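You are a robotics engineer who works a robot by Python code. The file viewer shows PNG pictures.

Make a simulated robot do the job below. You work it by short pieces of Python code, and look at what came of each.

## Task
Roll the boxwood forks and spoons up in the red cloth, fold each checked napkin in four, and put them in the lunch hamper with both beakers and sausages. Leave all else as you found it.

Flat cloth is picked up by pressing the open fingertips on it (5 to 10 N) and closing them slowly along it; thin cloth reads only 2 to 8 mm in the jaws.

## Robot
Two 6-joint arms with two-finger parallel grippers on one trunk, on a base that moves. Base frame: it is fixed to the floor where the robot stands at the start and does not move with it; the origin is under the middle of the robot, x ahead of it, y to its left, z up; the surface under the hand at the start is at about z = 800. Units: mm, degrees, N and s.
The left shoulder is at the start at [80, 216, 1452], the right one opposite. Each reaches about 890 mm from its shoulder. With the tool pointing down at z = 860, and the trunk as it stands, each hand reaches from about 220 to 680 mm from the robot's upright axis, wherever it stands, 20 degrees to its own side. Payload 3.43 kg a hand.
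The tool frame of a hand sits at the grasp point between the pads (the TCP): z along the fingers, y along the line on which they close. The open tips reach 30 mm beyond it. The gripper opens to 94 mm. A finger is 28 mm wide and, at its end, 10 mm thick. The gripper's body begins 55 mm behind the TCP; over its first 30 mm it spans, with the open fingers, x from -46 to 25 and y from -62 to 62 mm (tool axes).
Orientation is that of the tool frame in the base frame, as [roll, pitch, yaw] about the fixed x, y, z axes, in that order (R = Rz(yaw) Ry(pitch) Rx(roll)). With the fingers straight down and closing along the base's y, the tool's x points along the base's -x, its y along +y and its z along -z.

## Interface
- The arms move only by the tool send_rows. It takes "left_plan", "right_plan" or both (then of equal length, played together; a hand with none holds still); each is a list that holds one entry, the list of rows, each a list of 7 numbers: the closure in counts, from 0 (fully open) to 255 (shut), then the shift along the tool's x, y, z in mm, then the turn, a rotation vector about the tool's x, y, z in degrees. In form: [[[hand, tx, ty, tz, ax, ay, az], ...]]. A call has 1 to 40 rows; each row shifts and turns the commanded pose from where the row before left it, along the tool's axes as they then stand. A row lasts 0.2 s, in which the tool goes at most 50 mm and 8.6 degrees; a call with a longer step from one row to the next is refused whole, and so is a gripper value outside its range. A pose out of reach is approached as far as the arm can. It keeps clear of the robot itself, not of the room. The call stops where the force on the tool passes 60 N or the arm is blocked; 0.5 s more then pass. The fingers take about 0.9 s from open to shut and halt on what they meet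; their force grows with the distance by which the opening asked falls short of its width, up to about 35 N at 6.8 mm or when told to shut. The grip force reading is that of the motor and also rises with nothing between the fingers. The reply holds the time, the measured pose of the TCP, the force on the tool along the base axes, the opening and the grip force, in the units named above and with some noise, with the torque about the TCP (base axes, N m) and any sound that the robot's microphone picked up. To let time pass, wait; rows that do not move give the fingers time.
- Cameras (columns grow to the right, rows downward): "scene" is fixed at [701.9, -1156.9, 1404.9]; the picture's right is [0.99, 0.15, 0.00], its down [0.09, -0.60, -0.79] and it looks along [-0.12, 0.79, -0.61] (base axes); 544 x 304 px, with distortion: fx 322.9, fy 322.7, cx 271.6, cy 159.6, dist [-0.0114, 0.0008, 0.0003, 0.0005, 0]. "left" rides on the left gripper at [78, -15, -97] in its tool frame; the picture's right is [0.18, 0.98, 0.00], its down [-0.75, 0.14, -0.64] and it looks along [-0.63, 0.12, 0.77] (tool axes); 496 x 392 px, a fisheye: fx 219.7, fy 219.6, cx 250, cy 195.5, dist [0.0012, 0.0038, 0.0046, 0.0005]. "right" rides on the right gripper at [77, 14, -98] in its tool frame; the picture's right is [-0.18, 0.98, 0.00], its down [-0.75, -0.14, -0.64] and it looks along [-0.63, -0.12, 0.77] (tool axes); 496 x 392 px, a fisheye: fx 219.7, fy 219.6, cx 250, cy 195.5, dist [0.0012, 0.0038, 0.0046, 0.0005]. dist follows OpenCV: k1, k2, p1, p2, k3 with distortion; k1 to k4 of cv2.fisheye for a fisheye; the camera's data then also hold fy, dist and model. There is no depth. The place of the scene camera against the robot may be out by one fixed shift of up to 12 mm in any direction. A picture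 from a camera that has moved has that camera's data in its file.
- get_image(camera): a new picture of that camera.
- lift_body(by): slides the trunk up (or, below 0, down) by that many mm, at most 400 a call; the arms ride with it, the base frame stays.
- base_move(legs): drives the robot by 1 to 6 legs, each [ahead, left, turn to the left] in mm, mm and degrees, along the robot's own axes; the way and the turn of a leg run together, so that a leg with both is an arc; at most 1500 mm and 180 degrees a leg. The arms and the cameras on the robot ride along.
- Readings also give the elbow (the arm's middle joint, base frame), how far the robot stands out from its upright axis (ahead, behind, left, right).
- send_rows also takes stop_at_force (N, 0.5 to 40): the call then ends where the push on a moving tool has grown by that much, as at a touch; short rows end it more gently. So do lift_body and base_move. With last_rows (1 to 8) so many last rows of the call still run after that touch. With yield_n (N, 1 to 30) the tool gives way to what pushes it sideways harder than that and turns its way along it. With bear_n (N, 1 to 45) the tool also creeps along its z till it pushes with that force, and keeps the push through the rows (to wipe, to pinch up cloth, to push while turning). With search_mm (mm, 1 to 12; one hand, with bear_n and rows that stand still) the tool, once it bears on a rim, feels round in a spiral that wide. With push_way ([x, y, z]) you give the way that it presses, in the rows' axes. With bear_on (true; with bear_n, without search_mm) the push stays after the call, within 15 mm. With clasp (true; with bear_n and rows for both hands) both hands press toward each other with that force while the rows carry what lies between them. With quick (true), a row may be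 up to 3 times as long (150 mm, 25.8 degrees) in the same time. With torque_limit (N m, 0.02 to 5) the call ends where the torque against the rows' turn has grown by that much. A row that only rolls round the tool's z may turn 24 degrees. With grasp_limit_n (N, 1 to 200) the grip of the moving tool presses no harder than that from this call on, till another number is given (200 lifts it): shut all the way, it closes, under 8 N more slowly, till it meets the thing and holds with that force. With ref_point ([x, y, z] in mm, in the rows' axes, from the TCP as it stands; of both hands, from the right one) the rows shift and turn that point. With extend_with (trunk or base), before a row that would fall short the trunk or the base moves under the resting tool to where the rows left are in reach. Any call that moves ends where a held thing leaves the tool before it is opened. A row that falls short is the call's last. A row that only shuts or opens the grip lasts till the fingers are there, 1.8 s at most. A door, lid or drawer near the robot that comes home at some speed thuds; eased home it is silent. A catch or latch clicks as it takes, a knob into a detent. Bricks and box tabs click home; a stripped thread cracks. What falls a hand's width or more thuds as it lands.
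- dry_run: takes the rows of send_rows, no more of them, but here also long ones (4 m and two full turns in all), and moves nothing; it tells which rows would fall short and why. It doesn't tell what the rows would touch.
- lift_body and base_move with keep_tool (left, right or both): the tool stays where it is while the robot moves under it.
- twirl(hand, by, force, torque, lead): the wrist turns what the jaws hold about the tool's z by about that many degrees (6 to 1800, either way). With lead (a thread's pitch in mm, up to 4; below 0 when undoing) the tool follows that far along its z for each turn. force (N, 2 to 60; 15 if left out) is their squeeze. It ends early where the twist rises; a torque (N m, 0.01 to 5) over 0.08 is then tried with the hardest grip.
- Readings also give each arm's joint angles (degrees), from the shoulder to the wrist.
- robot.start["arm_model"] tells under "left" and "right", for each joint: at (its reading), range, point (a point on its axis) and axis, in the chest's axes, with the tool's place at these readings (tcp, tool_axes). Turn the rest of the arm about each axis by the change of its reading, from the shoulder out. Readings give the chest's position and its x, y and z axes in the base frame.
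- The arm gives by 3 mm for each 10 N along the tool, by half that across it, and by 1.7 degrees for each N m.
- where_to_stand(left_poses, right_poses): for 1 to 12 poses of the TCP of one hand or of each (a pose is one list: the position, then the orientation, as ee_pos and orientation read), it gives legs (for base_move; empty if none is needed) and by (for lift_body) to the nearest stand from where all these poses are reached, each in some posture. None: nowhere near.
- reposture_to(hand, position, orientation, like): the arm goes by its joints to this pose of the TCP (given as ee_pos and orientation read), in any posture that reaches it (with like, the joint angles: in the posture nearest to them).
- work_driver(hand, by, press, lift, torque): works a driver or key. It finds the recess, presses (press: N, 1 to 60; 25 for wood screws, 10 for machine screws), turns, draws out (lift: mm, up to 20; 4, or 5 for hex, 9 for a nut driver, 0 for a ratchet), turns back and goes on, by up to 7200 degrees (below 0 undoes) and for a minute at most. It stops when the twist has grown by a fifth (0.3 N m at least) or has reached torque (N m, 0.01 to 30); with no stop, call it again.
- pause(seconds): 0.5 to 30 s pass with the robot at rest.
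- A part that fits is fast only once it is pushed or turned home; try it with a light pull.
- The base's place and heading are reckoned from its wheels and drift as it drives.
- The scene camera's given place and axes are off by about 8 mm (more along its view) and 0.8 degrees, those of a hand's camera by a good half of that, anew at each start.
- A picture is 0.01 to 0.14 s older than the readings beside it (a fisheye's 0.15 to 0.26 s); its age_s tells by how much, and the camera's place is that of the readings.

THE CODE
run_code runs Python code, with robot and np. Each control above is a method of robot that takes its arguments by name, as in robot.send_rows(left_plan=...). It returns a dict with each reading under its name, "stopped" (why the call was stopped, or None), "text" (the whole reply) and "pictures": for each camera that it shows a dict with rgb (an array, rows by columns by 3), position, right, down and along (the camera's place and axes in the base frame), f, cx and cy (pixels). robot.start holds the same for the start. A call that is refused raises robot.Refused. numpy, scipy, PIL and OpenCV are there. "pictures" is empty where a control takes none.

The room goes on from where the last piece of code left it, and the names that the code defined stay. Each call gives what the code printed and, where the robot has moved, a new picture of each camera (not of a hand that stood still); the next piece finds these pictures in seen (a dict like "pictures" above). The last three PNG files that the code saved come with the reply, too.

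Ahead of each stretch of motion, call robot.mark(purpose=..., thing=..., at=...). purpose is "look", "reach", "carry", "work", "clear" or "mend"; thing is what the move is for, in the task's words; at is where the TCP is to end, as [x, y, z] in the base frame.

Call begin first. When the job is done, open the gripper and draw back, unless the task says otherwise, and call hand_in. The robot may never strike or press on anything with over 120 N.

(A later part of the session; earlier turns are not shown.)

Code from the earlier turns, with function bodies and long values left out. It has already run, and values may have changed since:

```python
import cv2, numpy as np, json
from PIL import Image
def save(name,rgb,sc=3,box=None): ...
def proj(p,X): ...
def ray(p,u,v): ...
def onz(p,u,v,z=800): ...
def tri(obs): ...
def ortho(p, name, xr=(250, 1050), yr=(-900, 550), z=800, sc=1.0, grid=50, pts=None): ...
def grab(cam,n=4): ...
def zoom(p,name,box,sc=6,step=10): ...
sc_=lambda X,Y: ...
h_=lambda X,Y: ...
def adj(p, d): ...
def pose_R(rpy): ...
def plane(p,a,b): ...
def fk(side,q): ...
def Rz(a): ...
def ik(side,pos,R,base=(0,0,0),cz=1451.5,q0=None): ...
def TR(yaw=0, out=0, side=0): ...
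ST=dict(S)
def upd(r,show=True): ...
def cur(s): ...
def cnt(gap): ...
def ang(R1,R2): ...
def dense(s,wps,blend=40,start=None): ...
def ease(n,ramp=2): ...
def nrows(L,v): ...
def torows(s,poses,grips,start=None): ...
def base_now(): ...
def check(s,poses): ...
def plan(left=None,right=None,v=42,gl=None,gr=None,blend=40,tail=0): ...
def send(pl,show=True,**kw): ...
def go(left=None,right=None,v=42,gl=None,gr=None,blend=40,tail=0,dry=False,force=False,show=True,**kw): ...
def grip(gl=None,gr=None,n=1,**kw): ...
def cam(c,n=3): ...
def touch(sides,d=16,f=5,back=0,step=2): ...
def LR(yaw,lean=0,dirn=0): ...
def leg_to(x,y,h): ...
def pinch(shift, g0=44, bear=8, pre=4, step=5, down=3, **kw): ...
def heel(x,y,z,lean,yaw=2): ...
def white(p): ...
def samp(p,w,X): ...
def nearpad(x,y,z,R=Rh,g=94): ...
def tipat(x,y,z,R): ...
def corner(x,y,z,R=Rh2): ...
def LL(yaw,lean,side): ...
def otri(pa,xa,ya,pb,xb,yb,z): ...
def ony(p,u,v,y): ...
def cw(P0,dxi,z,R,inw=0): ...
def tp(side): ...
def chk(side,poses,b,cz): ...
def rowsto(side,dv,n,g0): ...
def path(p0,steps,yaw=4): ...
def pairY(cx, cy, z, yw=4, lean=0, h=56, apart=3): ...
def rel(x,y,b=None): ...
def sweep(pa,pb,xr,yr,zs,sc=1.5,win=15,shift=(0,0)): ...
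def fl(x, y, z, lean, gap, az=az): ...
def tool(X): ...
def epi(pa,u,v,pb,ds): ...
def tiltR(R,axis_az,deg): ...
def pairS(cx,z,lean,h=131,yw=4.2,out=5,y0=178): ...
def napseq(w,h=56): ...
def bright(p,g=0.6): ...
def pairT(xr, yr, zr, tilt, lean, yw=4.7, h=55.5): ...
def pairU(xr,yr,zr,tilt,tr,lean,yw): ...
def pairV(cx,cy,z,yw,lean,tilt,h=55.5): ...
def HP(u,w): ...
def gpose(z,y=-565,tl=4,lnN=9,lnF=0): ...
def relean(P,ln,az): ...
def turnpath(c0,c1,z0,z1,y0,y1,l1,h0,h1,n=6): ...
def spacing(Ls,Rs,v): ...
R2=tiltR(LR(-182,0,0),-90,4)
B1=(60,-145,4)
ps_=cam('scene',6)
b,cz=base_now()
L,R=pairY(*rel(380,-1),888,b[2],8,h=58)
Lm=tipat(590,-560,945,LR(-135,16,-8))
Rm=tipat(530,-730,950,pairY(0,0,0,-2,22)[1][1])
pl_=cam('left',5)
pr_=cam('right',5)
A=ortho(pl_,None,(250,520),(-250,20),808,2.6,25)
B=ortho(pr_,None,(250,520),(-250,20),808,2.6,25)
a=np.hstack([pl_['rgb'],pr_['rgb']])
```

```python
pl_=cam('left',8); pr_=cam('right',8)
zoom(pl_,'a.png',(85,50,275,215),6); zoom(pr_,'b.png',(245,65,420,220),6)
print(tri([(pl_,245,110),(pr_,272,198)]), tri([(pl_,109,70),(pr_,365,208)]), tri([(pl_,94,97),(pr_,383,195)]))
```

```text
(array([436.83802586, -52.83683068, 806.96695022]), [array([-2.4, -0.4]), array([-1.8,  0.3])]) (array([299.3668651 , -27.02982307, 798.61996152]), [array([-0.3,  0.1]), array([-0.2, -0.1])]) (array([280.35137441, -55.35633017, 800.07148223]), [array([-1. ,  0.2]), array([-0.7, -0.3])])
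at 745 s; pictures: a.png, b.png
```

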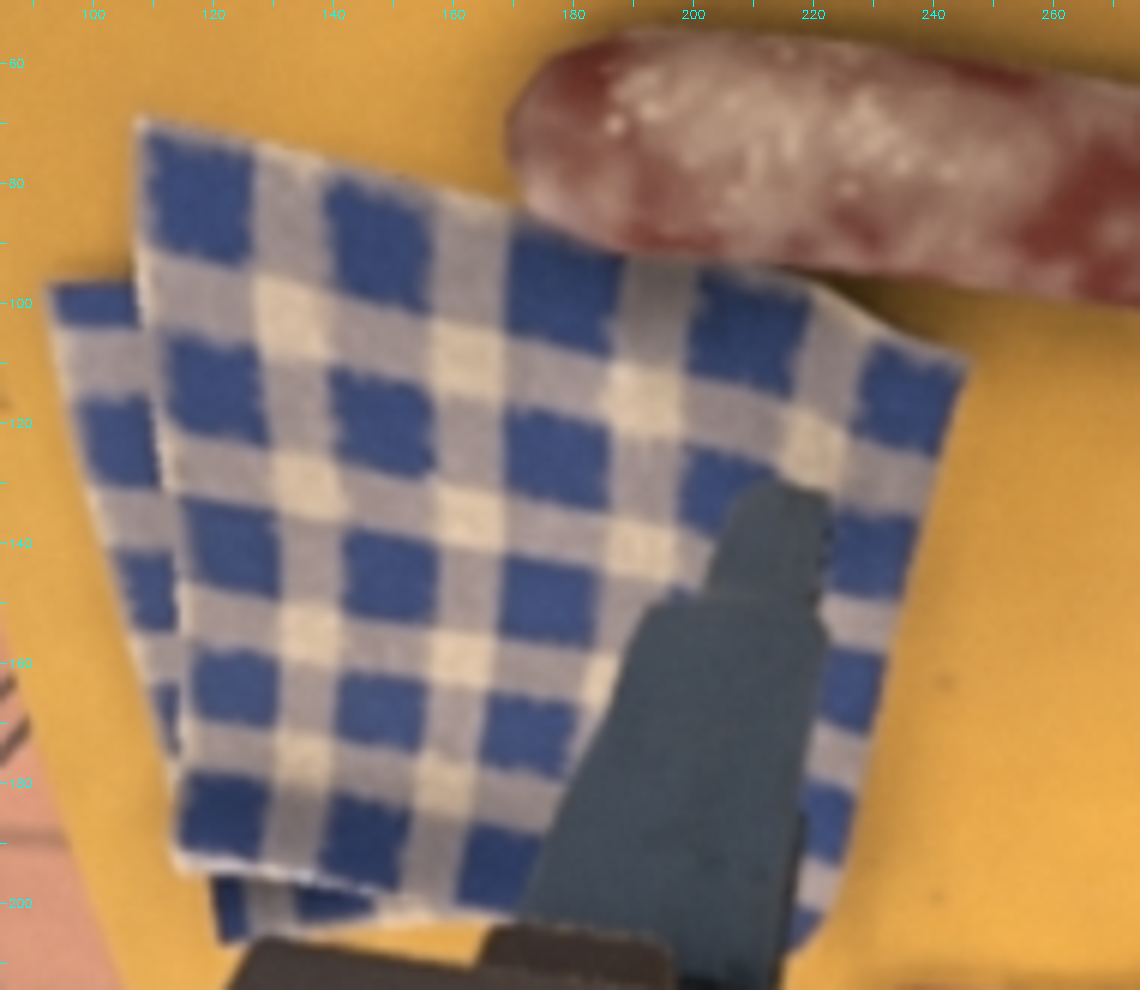

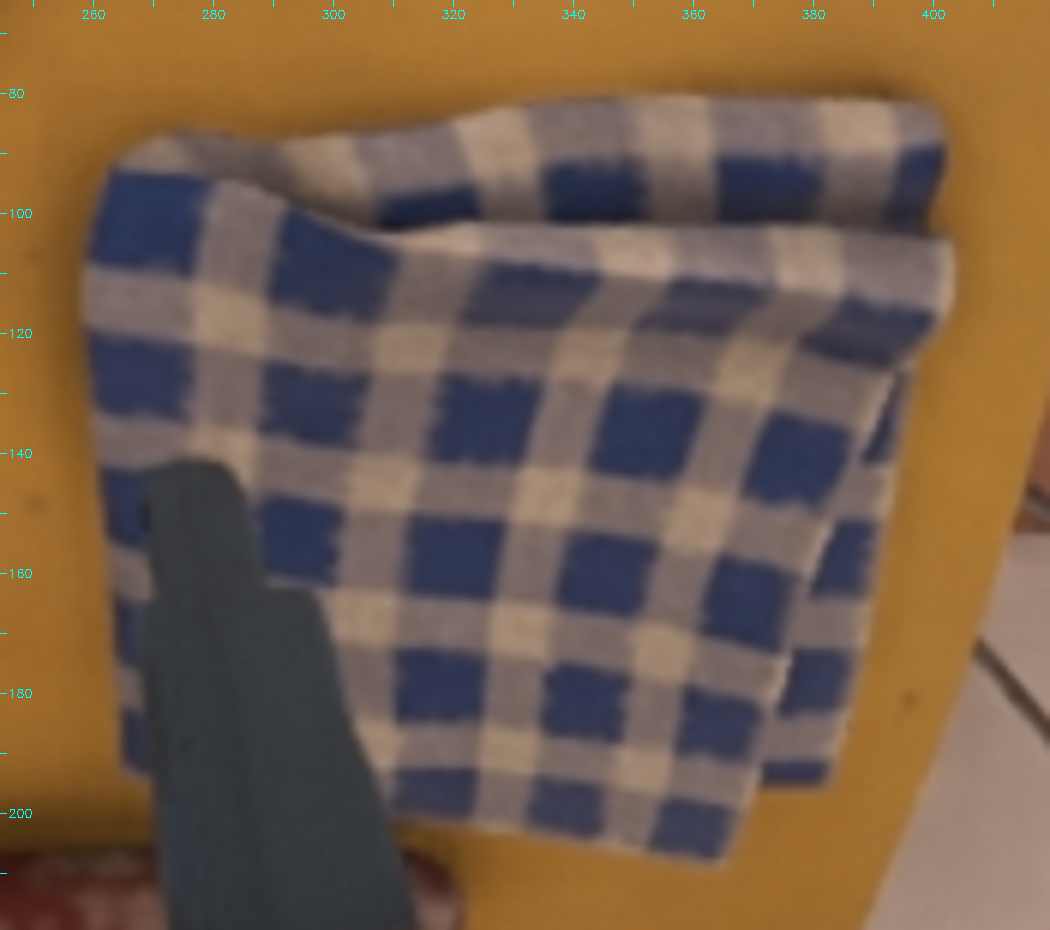

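```python
robot.mark(purpose='reach',thing='blue checked napkin',at=[425,-126,838])
P=[pairY(425,-125.5,z,0,ln,h=52.5,apart=5) for z,ln in ((850,0),(812,-4))]
b,cz=base_now(); print(chk('left',[p[0] for p in P],b,cz),chk('right',[p[1] for p in P],b,cz))
go(left=[p[0] for p in P],right=[p[1] for p in P],v=20,gl=cnt(46),gr=cnt(46),dry=True)
r=go(left=[p[0] for p in P],right=[p[1] for p in P],v=20,gl=cnt(46),gr=cnt(46),blend=15,tail=1)
print(tp('left'),tp('right'))
pl_=cam('left',5); pr_=cam('right',5)
a=np.hstack([pl_['rgb'],pr_['rgb']]); Image.fromarray(cv2.resize(a,None,fx=1.6,fy=1.6,interpolation=cv2.INTER_CUBIC)).save('a.png')
A=ortho(pl_,None,(320,520),(-230,-10),806,3,25);B=ortho(pr_,None,(320,520),(-230,-10),806,3,25)
Image.fromarray(np.hstack([A,B])).save('c.png')
```

```text
[(113, -107, 0.0), (105, -104, 0.0)] [(116, -107, 0.0), (108, -104, 0.0)]
ik left worst 0 [ -26.9   -2.     0.   105.     6.4 -104.5  -64.9] elbow z 1010.0 rows 7
ik right worst 0 [ -23.8   -4.9    0.   108.     6.5 -104.3  -60.9] elbow z 1010.0 rows 7
every row is in reach
t 746.7 stopped None
  left [427.0, -68.7, 841.9] [-176.1, 5.2, 90.3] F [1.5, -0.9, 1.4] gap 47.0 0.0
  right [426.2, -179.2, 841.7] [176.0, 4.7, -90.2] F [-0.2, -2.6, 1.7] gap 46.7 0.1
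  > left joints allow a turn about the tool's z of: [100.0, -230.0]
  > right joints allow a turn about the tool's z of: [230.0, -110.0]
  > stops so far: 2
[424.97377275 -71.4233276  812.09265376] [ 424.1158782  -176.74054276  811.87371115]
at 747 s; pictures: scene, right, left, a.png, c.png
```

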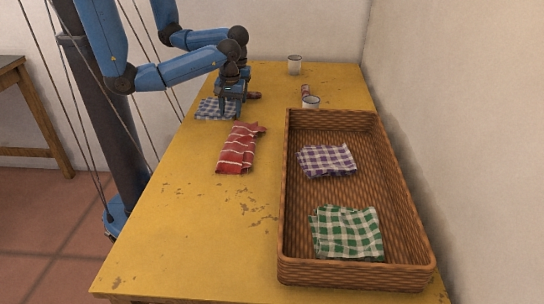

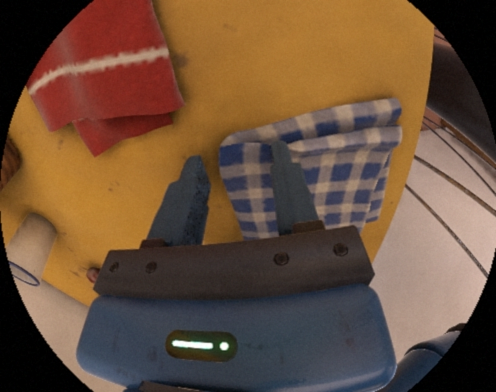

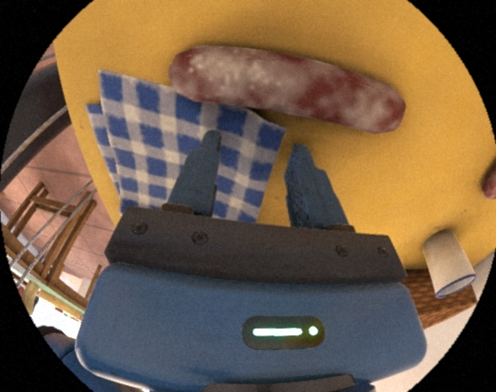

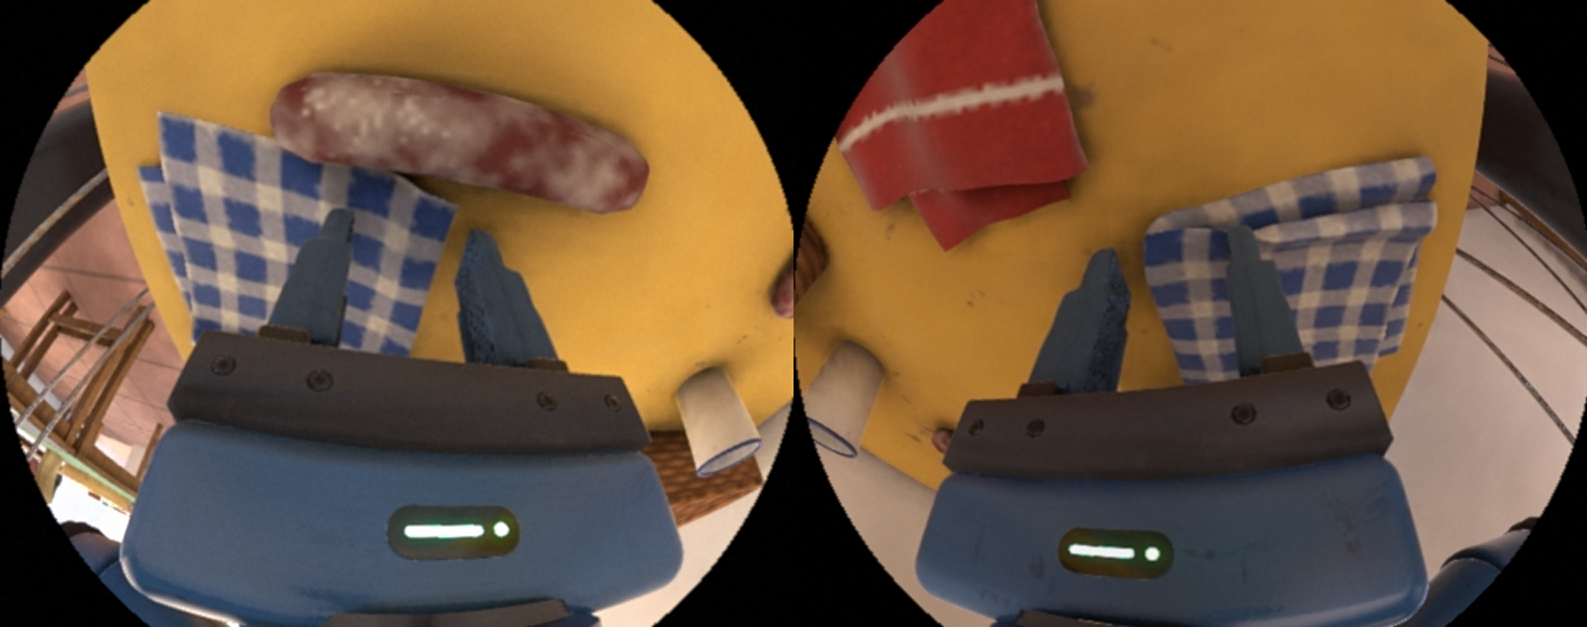

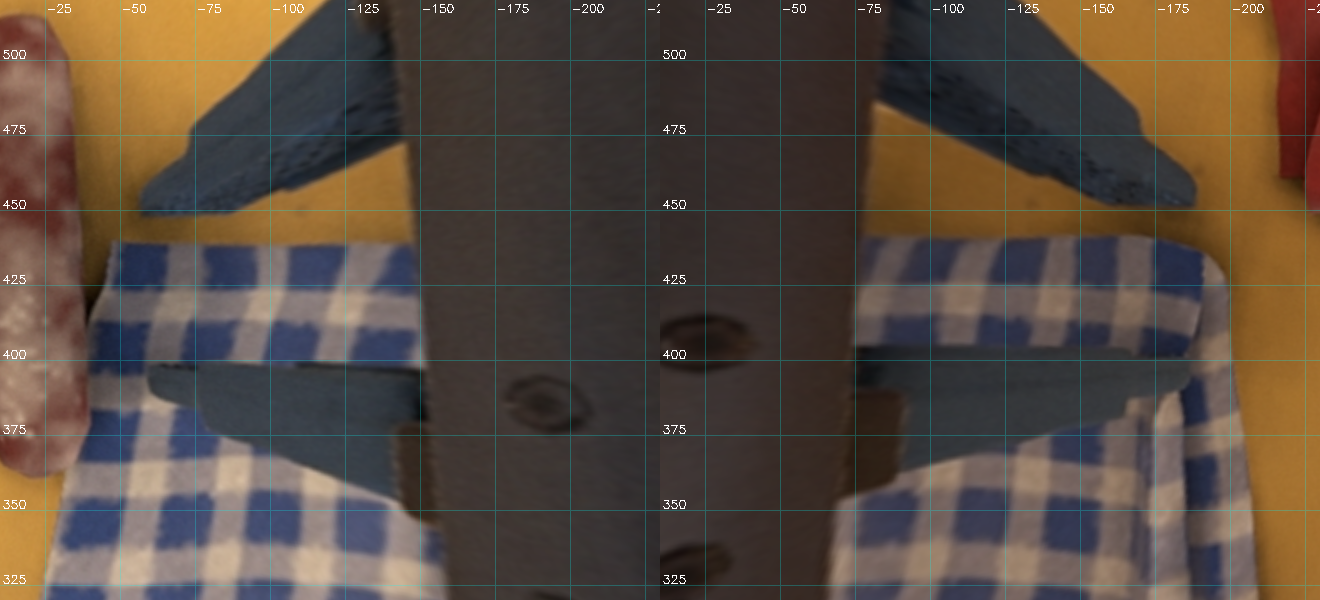

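```python
L,R=pairY(423.5,-128.5,808,0,-4,h=52.5,apart=5)
go(left=[L],right=[R],v=8,show=False)
r=pinch({'left':(-19,0),'right':(-19,0)},g0=46,bear=7,step=4)
print(tp('left'),tp('right'))
pl_=cam('left',5); pr_=cam('right',5)
a=np.hstack([pl_['rgb'],pr_['rgb']]); Image.fromarray(cv2.resize(a,None,fx=1.6,fy=1.6,interpolation=cv2.INTER_CUBIC)).save('a.png')
zoom(pl_,'b.png',(80,50,320,220),5); zoom(pr_,'c.png',(190,70,430,240),5)
```

```text
t 750.9 stopped None
  left [407.2, -74.2, 833.5] [-176.0, 5.0, 90.4] F [3.6, 0.2, 8.5] gap 4.2 4.5
  right [407.2, -182.6, 831.8] [176.2, 5.4, -90.2] F [0.9, -2.0, 6.0] gap 6.1 7.0
  > left joints allow a turn about the tool's z of: [100.0, -230.0]
  > right joints allow a turn about the tool's z of: [230.0, -110.0]
  > stops so far: 2
[405.12556603 -76.82284915 803.68695946] [ 405.22162841 -179.77603459  801.9988043 ]
at 751 s; pictures: scene, right, left, a.png, b.png, c.png
```

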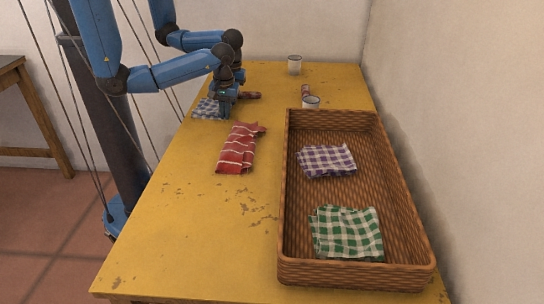

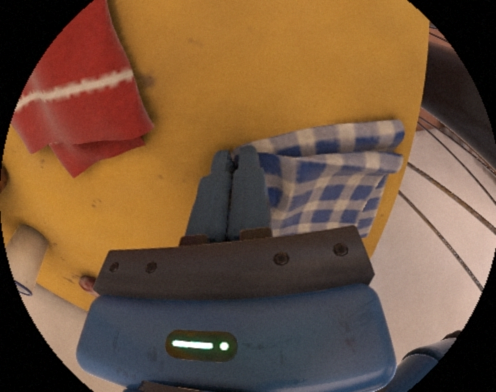

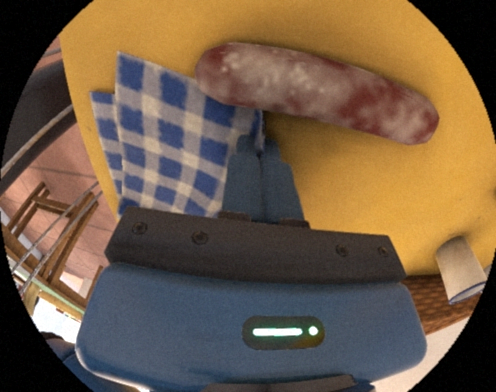

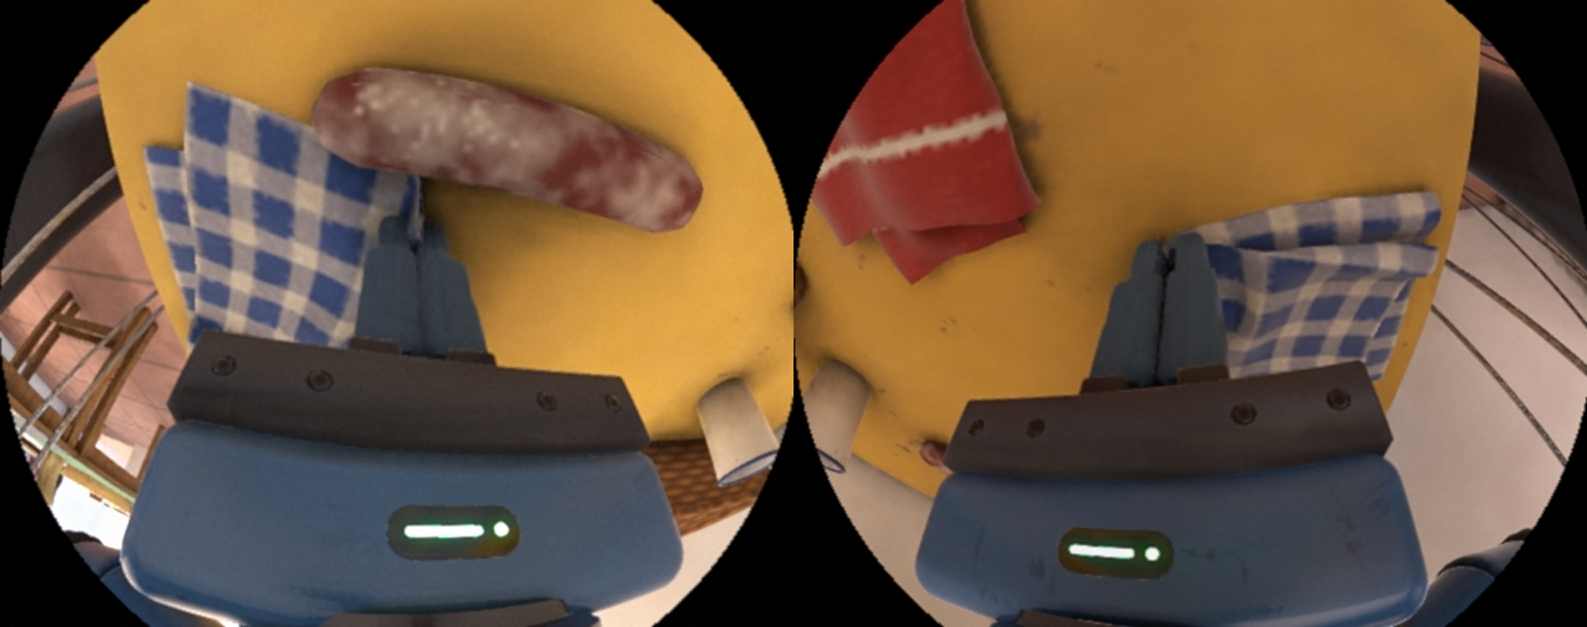

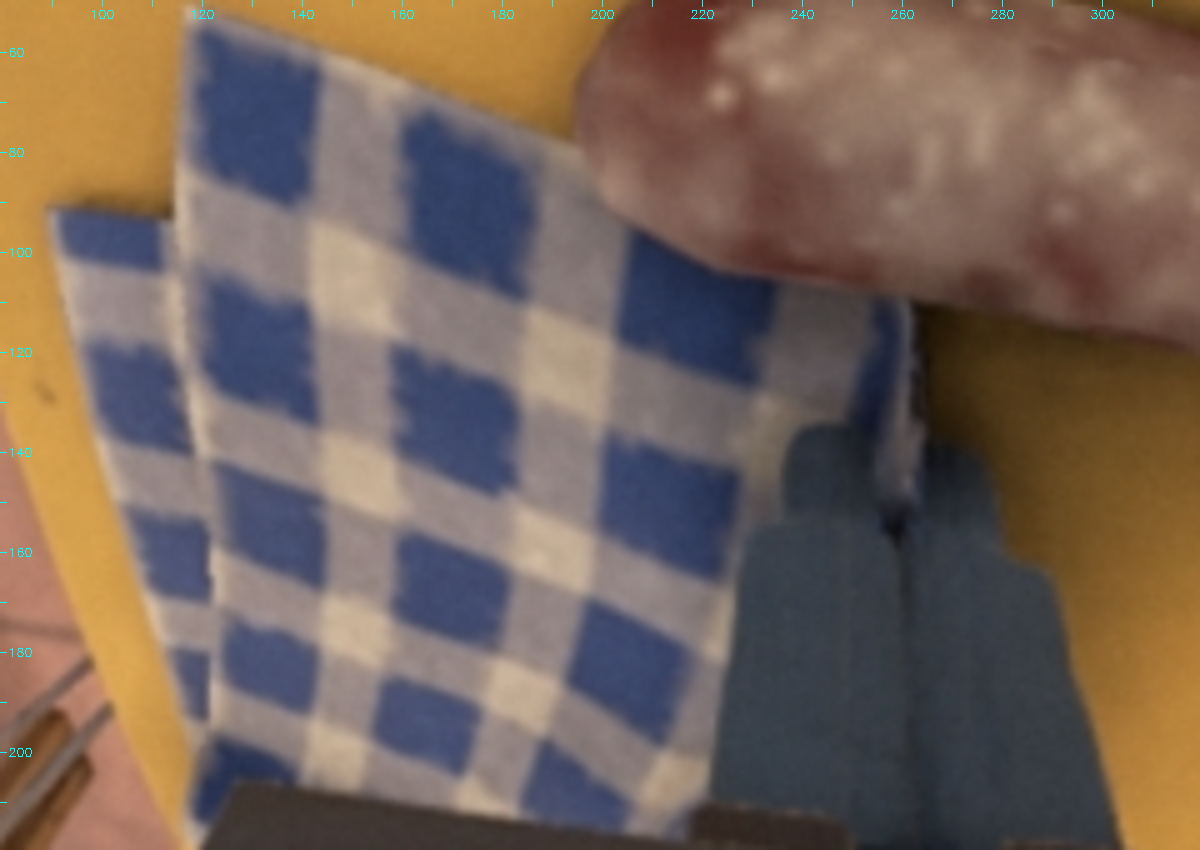

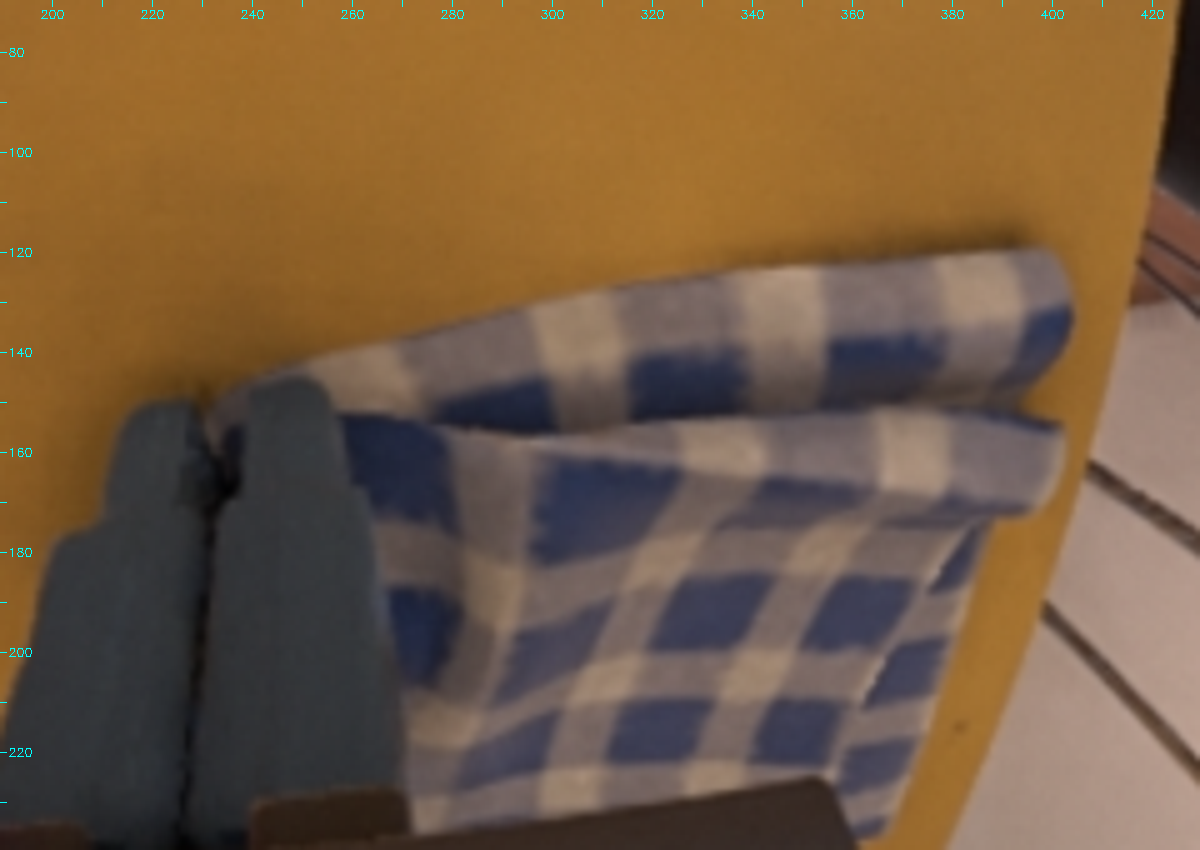

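```python
robot.mark(purpose='carry',thing='blue checked napkin',at=[420,-155,1020])
P=[pairY(x,y,z,0,ln,h=52,apart=5) for x,y,z,ln in ((405,-142,815,-3),(408,-153,835,1),(415,-158,862,8))]
b,cz=base_now(); print(chk('left',[p[0] for p in P],b,cz),chk('right',[p[1] for p in P],b,cz))
go(left=[p[0] for p in P],right=[p[1] for p in P],v=16,blend=10,show=False)
r=upd(robot.lift_body(by=133))
print(tp('left'),tp('right'),base_now())
pl_=cam('left',5); pr_=cam('right',5); ps_=cam('scene',5)
a=np.hstack([pl_['rgb'],pr_['rgb']]); Image.fromarray(cv2.resize(a,None,fx=1.6,fy=1.6,interpolation=cv2.INTER_CUBIC)).save('a.png')
zoom(ps_,'b.png',(170,30,290,140),8)
```

```text
[(107, -103, 0.0), (112, -103, 0.0), (118, -102, 0.0)] [(112, -103, 0.0), (118, -103, 0.0), (125, -101, 0.0)]
t 755.2 stopped None
  left [410.6, -103.3, 1021.3] [172.3, 4.8, 89.4] F [-0.1, -0.7, -0.2] gap 2.9 35.2
  right [410.8, -212.1, 1021.2] [-172.1, 4.9, -89.6] F [-0.4, -2.9, 0.1] gap 2.6 34.8
  > stops so far: 2
[ 414.59331451 -105.82965594  991.67476954] [ 414.90551615 -209.53308765  991.59331666] ([60.9, -136.6, 3.5], 1506.3)
at 756 s; pictures: scene, right, left, a.png, b.png
```

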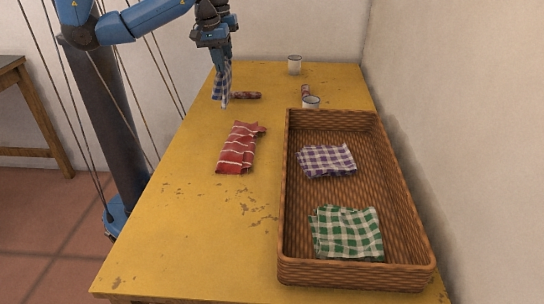

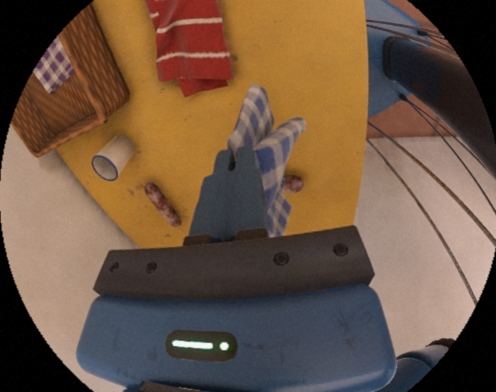

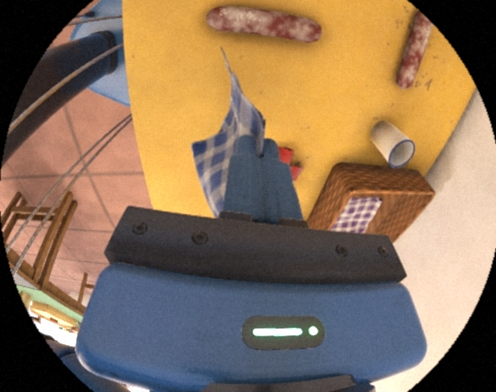

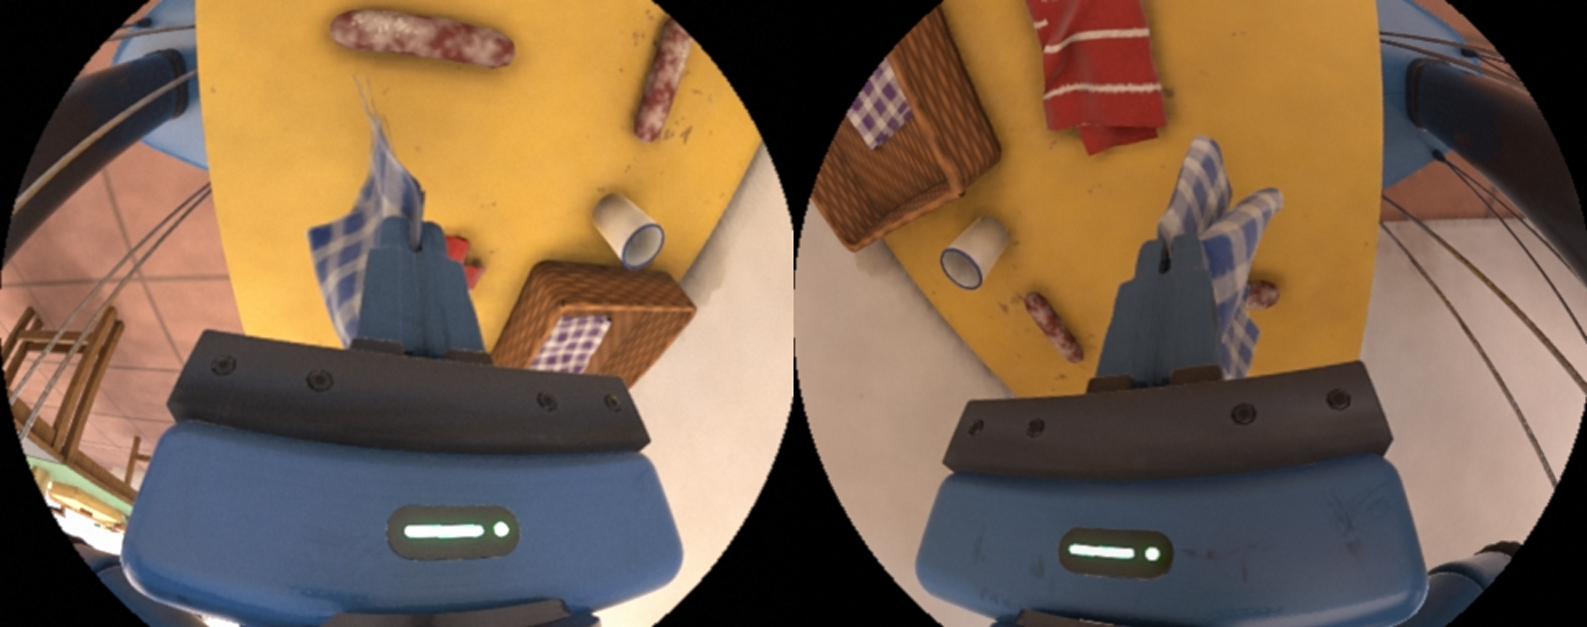

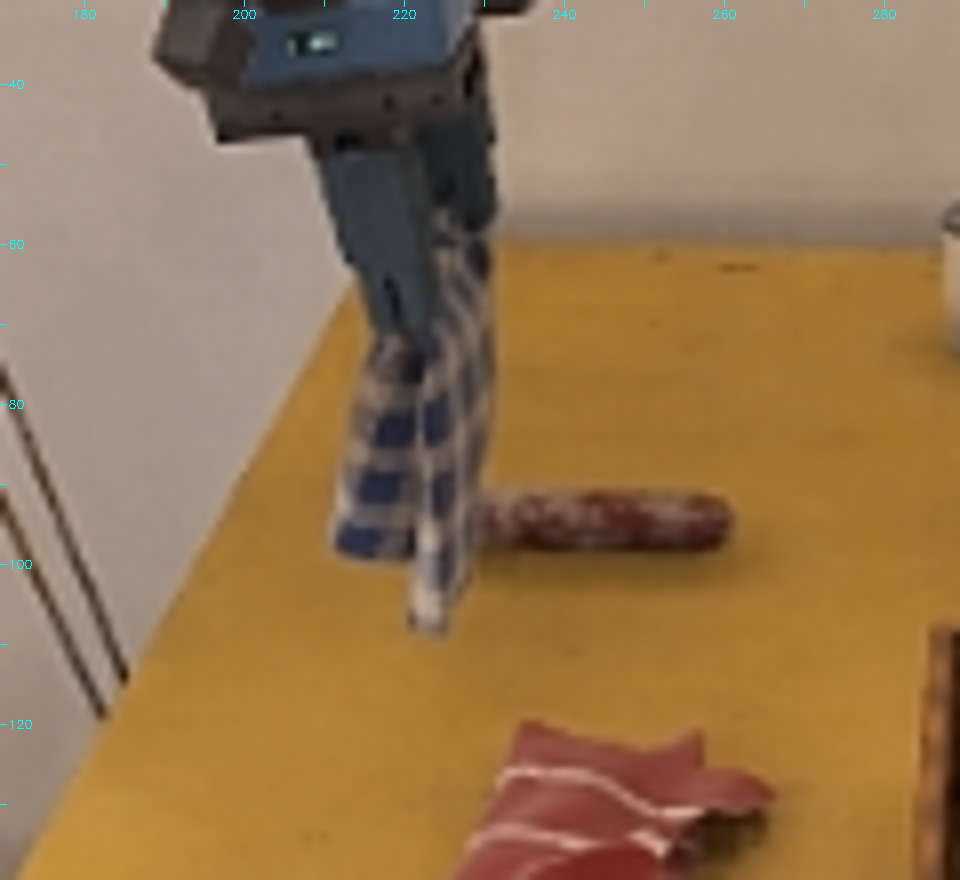

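```python
pl_=cam('left',8); pr_=cam('right',8)
zoom(pl_,'a.png',(170,30,310,230),5); zoom(pr_,'b.png',(205,70,330,250),5)
```

```text
at 756 s; pictures: a.png, b.png
```

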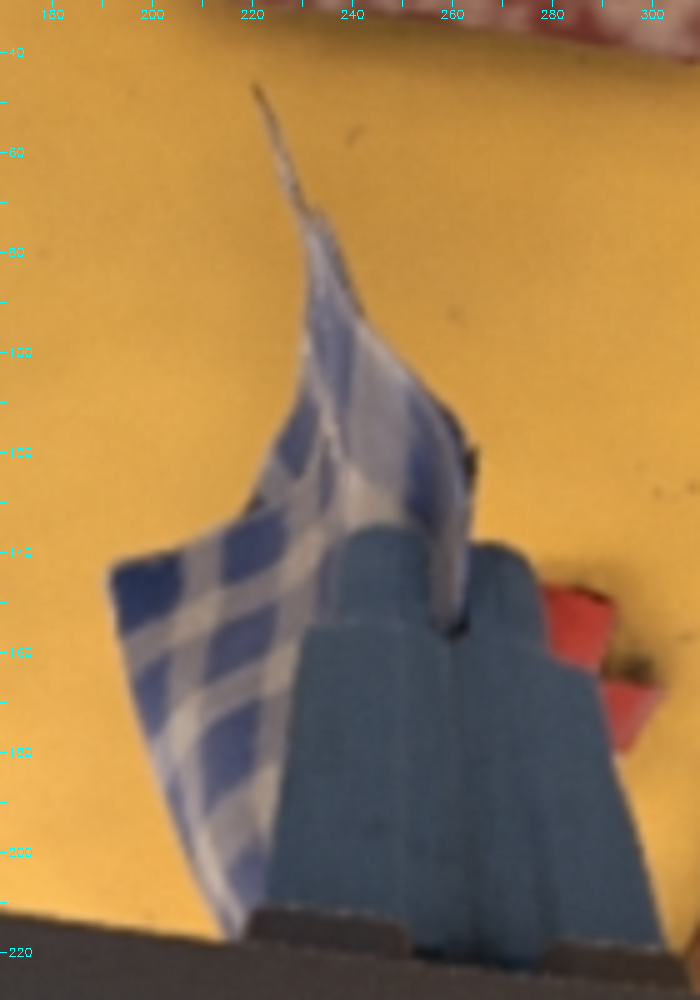

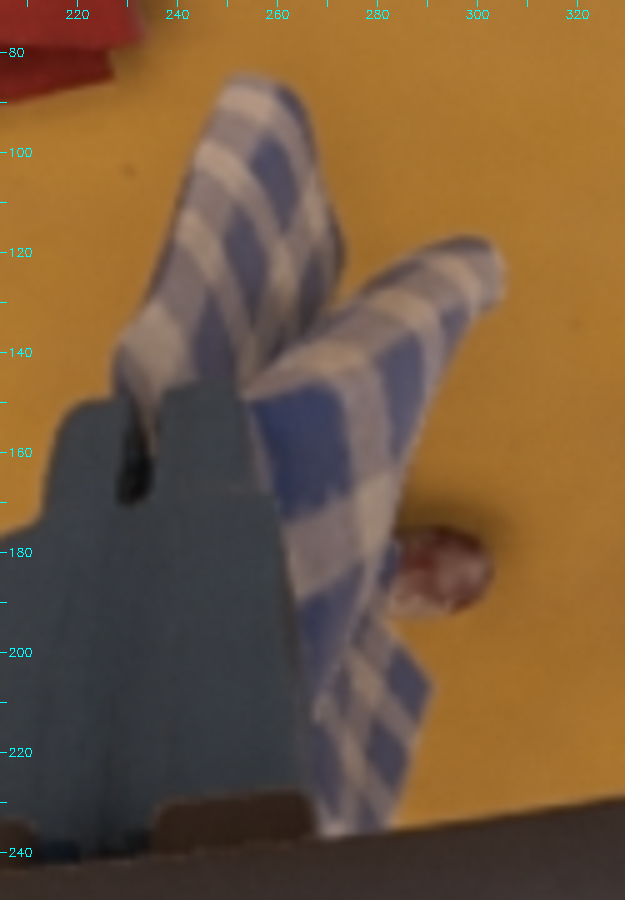

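```python
print(tri([(pl_,191,144),(pr_,291,207)]))
for uv in [(221,46),(233,71),(191,144),(215,217)]:
    print(uv,[onz(pl_,*uv,z).round() for z in (880,860,830)])
for uv in [(291,207),(255,85),(302,120),(283,236)]:
    print(uv,[onz(pr_,*uv,z).round() for z in (880,860,830)])
ps_=cam('scene',10); zoom(ps_,'b.png',(200,50,250,115),14)
for X in [tri([(pl_,191,144),(pr_,291,207)])[0]]: print(proj(ps_,X))
```

```text
(array([ 376.17437319, -121.50539872,  956.52359711]), [array([9.9, 0.9]), array([7.7, 0.3])])
(221, 46) [array([385., -50., 880.]), array([385., -53., 860.]), array([386., -56., 830.])]
(233, 71) [array([401., -76., 880.]), array([402., -80., 860.]), array([405., -87., 830.])]
(191, 144) [array([ 362., -171.,  880.]), array([ 360., -183.,  860.]), array([ 357., -203.,  830.])]
(215, 217) [array([ 401., -312.,  880.]), array([ 403., -337.,  860.]), array([ 405., -375.,  830.])]
(291, 207) [array([388., -35., 880.]), array([389., -12., 860.]), array([391.,  22., 830.])]
(255, 85) [array([ 413., -231.,  880.]), array([ 416., -225.,  860.]), array([ 420., -217.,  830.])]
(302, 120) [array([ 366., -184.,  880.]), array([ 365., -174.,  860.]), array([ 364., -159.,  830.])]
(283, 236) [array([407.,  47., 880.]), array([409.,  77., 860.]), array([413., 122., 830.])]
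[216.99511732  68.6954719 ]
at 756 s; pictures: b.png
```

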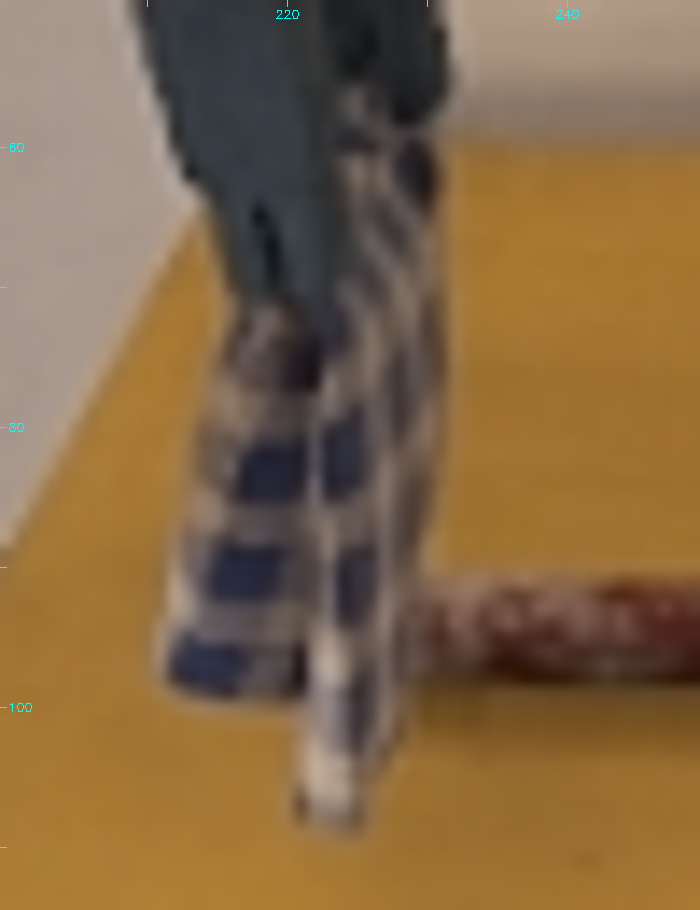

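```python
W=318
B2=(102,-522,-2)
drag=[(-65,978,35),(-25,962,33),(20,945,30),(80,893,24),(120,848,21),(138,830,20)]
D=[pairY(*HP(u,W),z,4,ln,h=52,apart=5) for u,z,ln in drag]
for czz in (1350,1320):
    print(chk('left',[d[0] for d in D],B2,czz),chk('right',[d[1] for d in D],B2,czz))
robot.mark(purpose='carry',thing='blue checked napkin',at=[577,-566,1003])
r=upd(robot.base_move(legs=[leg_to(*B2)]))
print(tp('left'),tp('right'),base_now())
c=(tp('left')+tp('right'))/2
M=pairY((c[0]+HP(-65,W)[0])/2,(c[1]+HP(-65,W)[1])/2,990,-0.5,22,h=52,apart=5)
print(spacing([M[0],D[0][0]],[M[1],D[0][1]],28))
r=go(left=[M[0],D[0][0]],right=[M[1],D[0][1]],v=28,show=False)
r=upd(robot.lift_body(by=-165,keep_tool='both'))
print(tp('left'),tp('right'),base_now())
pl_=cam('left',5); pr_=cam('right',5); ps_=cam('scene',5)
a=np.hstack([pl_['rgb'],pr_['rgb']]); Image.fromarray(cv2.resize(a,None,fx=1.6,fy=1.6,interpolation=cv2.INTER_CUBIC)).save('a.png')
A=ortho(pl_,None,(560,920),(-720,-360),812,1.9,50);B=ortho(pr_,None,(560,920),(-720,-360),812,1.9,50)
Image.fromarray(np.hstack([A,B])).save('c.png')
```

```text
[(126, -98, 0.0), (118, -96, 0.0), (108, -93, 0.0), (87, -86, 0.0), (69, -77, 0.0), (59, -72, 0.0)] [(130, -96, 0.0), (121, -94, 0.0), (109, -92, 0.0), (87, -85, 0.0), (67, -76, 0.0), (56, -71, 0.0)]
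[(129, -104, 0.0), (121, -101, 0.0), (111, -98, 0.0), (91, -91, 0.0), (73, -82, 0.0), (64, -78, 0.0)] [(133, -102, 0.0), (124, -99, 0.0), (112, -97, 0.0), (90, -90, 0.0), (72, -81, 0.0), (62, -77, 0.0)]
t 758.8 stopped None
  left [457.2, -515.8, 1021.8] [172.3, 5.0, 84.1] F [1.2, -1.9, 0.6] gap 2.9 34.9
  right [447.0, -624.7, 1022.2] [-172.1, 4.8, -94.9] F [0.4, -2.7, 0.7] gap 2.6 35.0
  > stops so far: 2
[ 460.93194772 -518.79055419  992.18363372] [ 451.32065692 -622.5747793   992.58893179] ([105.3, -516.9, -1.6], 1506.3)
[104, 104, 104, 104, 104, 104, 104, 104]
t 764.2 stopped None
  left [573.8, -514.9, 1002.9] [145.0, 4.0, 90.8] F [-0.2, 1.1, 0.5] gap 2.9 34.7
  right [581.8, -623.9, 1002.8] [-145.0, 4.2, -83.2] F [-2.5, -0.8, -0.1] gap 2.6 34.9
  > stops so far: 2
[ 591.02955025 -516.37381632  978.38530107] [ 598.67314547 -620.0754523   978.29143422] ([105.4, -517.2, -1.6], 1341.8)
at 764 s; pictures: scene, right, left, a.png, c.png
```

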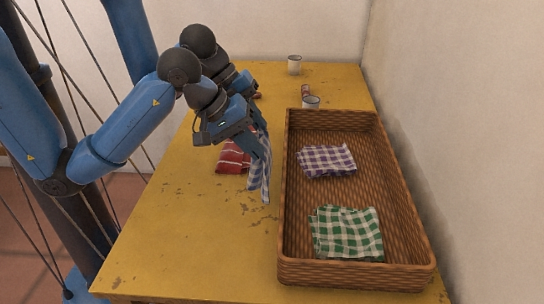

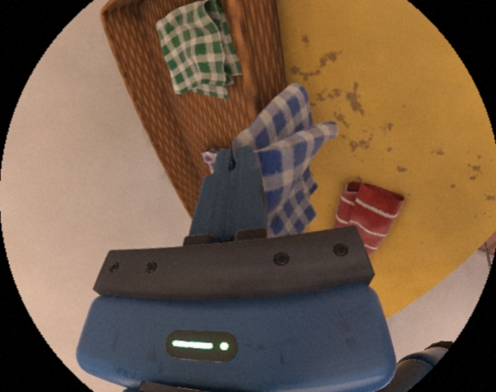

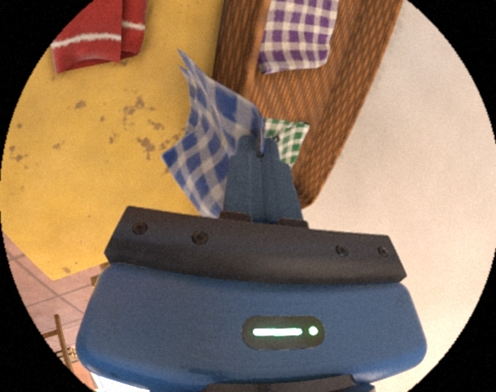

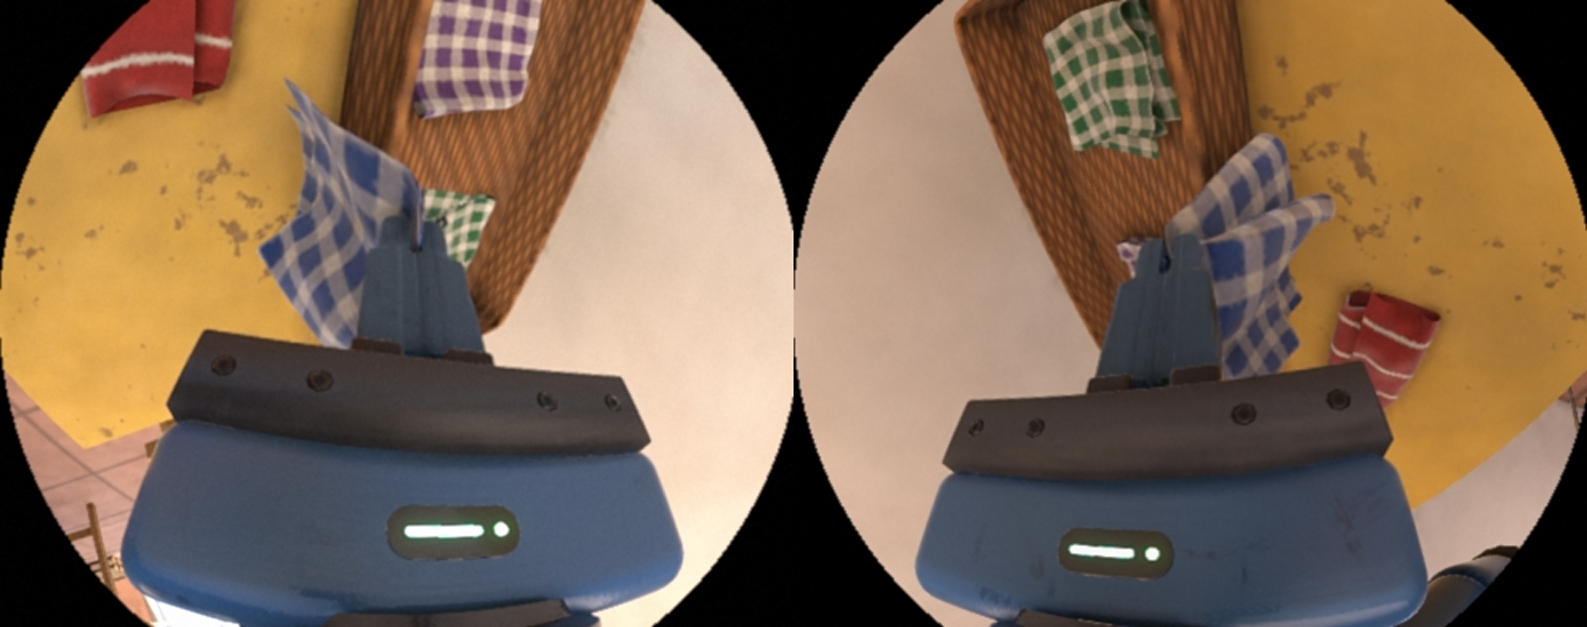

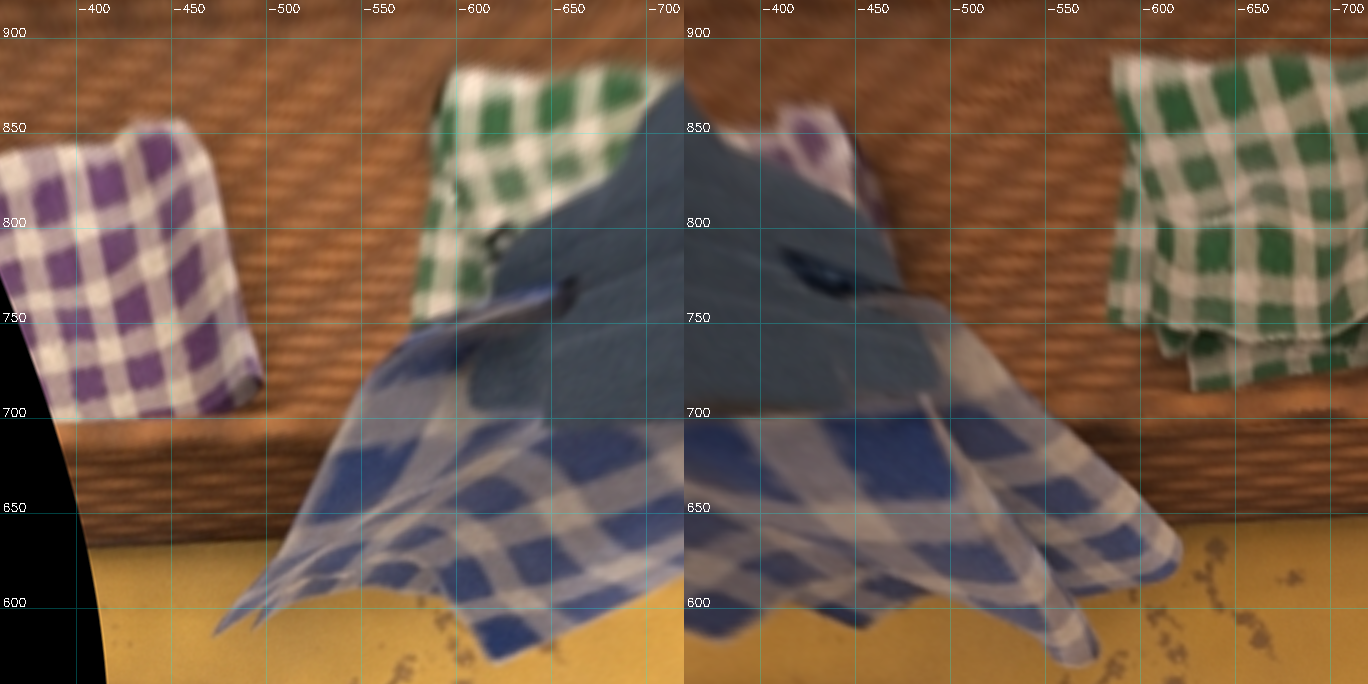

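```python
robot.mark(purpose='carry',thing='blue checked napkin',at=[787,-552,858])
r=go(left=[d[0] for d in D[1:]],right=[d[1] for d in D[1:]],v=18)
print(tp('left'),tp('right'))
pl_=cam('left',5); pr_=cam('right',5)
a=np.hstack([pl_['rgb'],pr_['rgb']]); Image.fromarray(cv2.resize(a,None,fx=1.6,fy=1.6,interpolation=cv2.INTER_CUBIC)).save('a.png')
A=ortho(pl_,None,(600,900),(-720,-380),814,2,50);B=ortho(pr_,None,(600,900),(-720,-380),814,2,50)
Image.fromarray(np.hstack([A,B])).save('c.png')
```

```text
t 768.4 stopped None
  left [783.5, -496.7, 857.6] [159.8, 4.6, 92.6] F [-1.4, -1.0, 2.1] gap 2.9 34.7
  right [791.0, -606.0, 857.9] [-159.9, 4.5, -84.2] F [-1.1, -1.7, 0.9] gap 2.6 34.7
  > left joints allow a turn about the tool's z of: [100.0, -240.0]
  > right joints allow a turn about the tool's z of: [250.0, -80.0]
  > stops so far: 2
[ 793.95071106 -498.48574675  829.53589932] [ 801.0336357  -602.75903189  829.81401986]
at 768 s; pictures: scene, right, left, a.png, c.png
```

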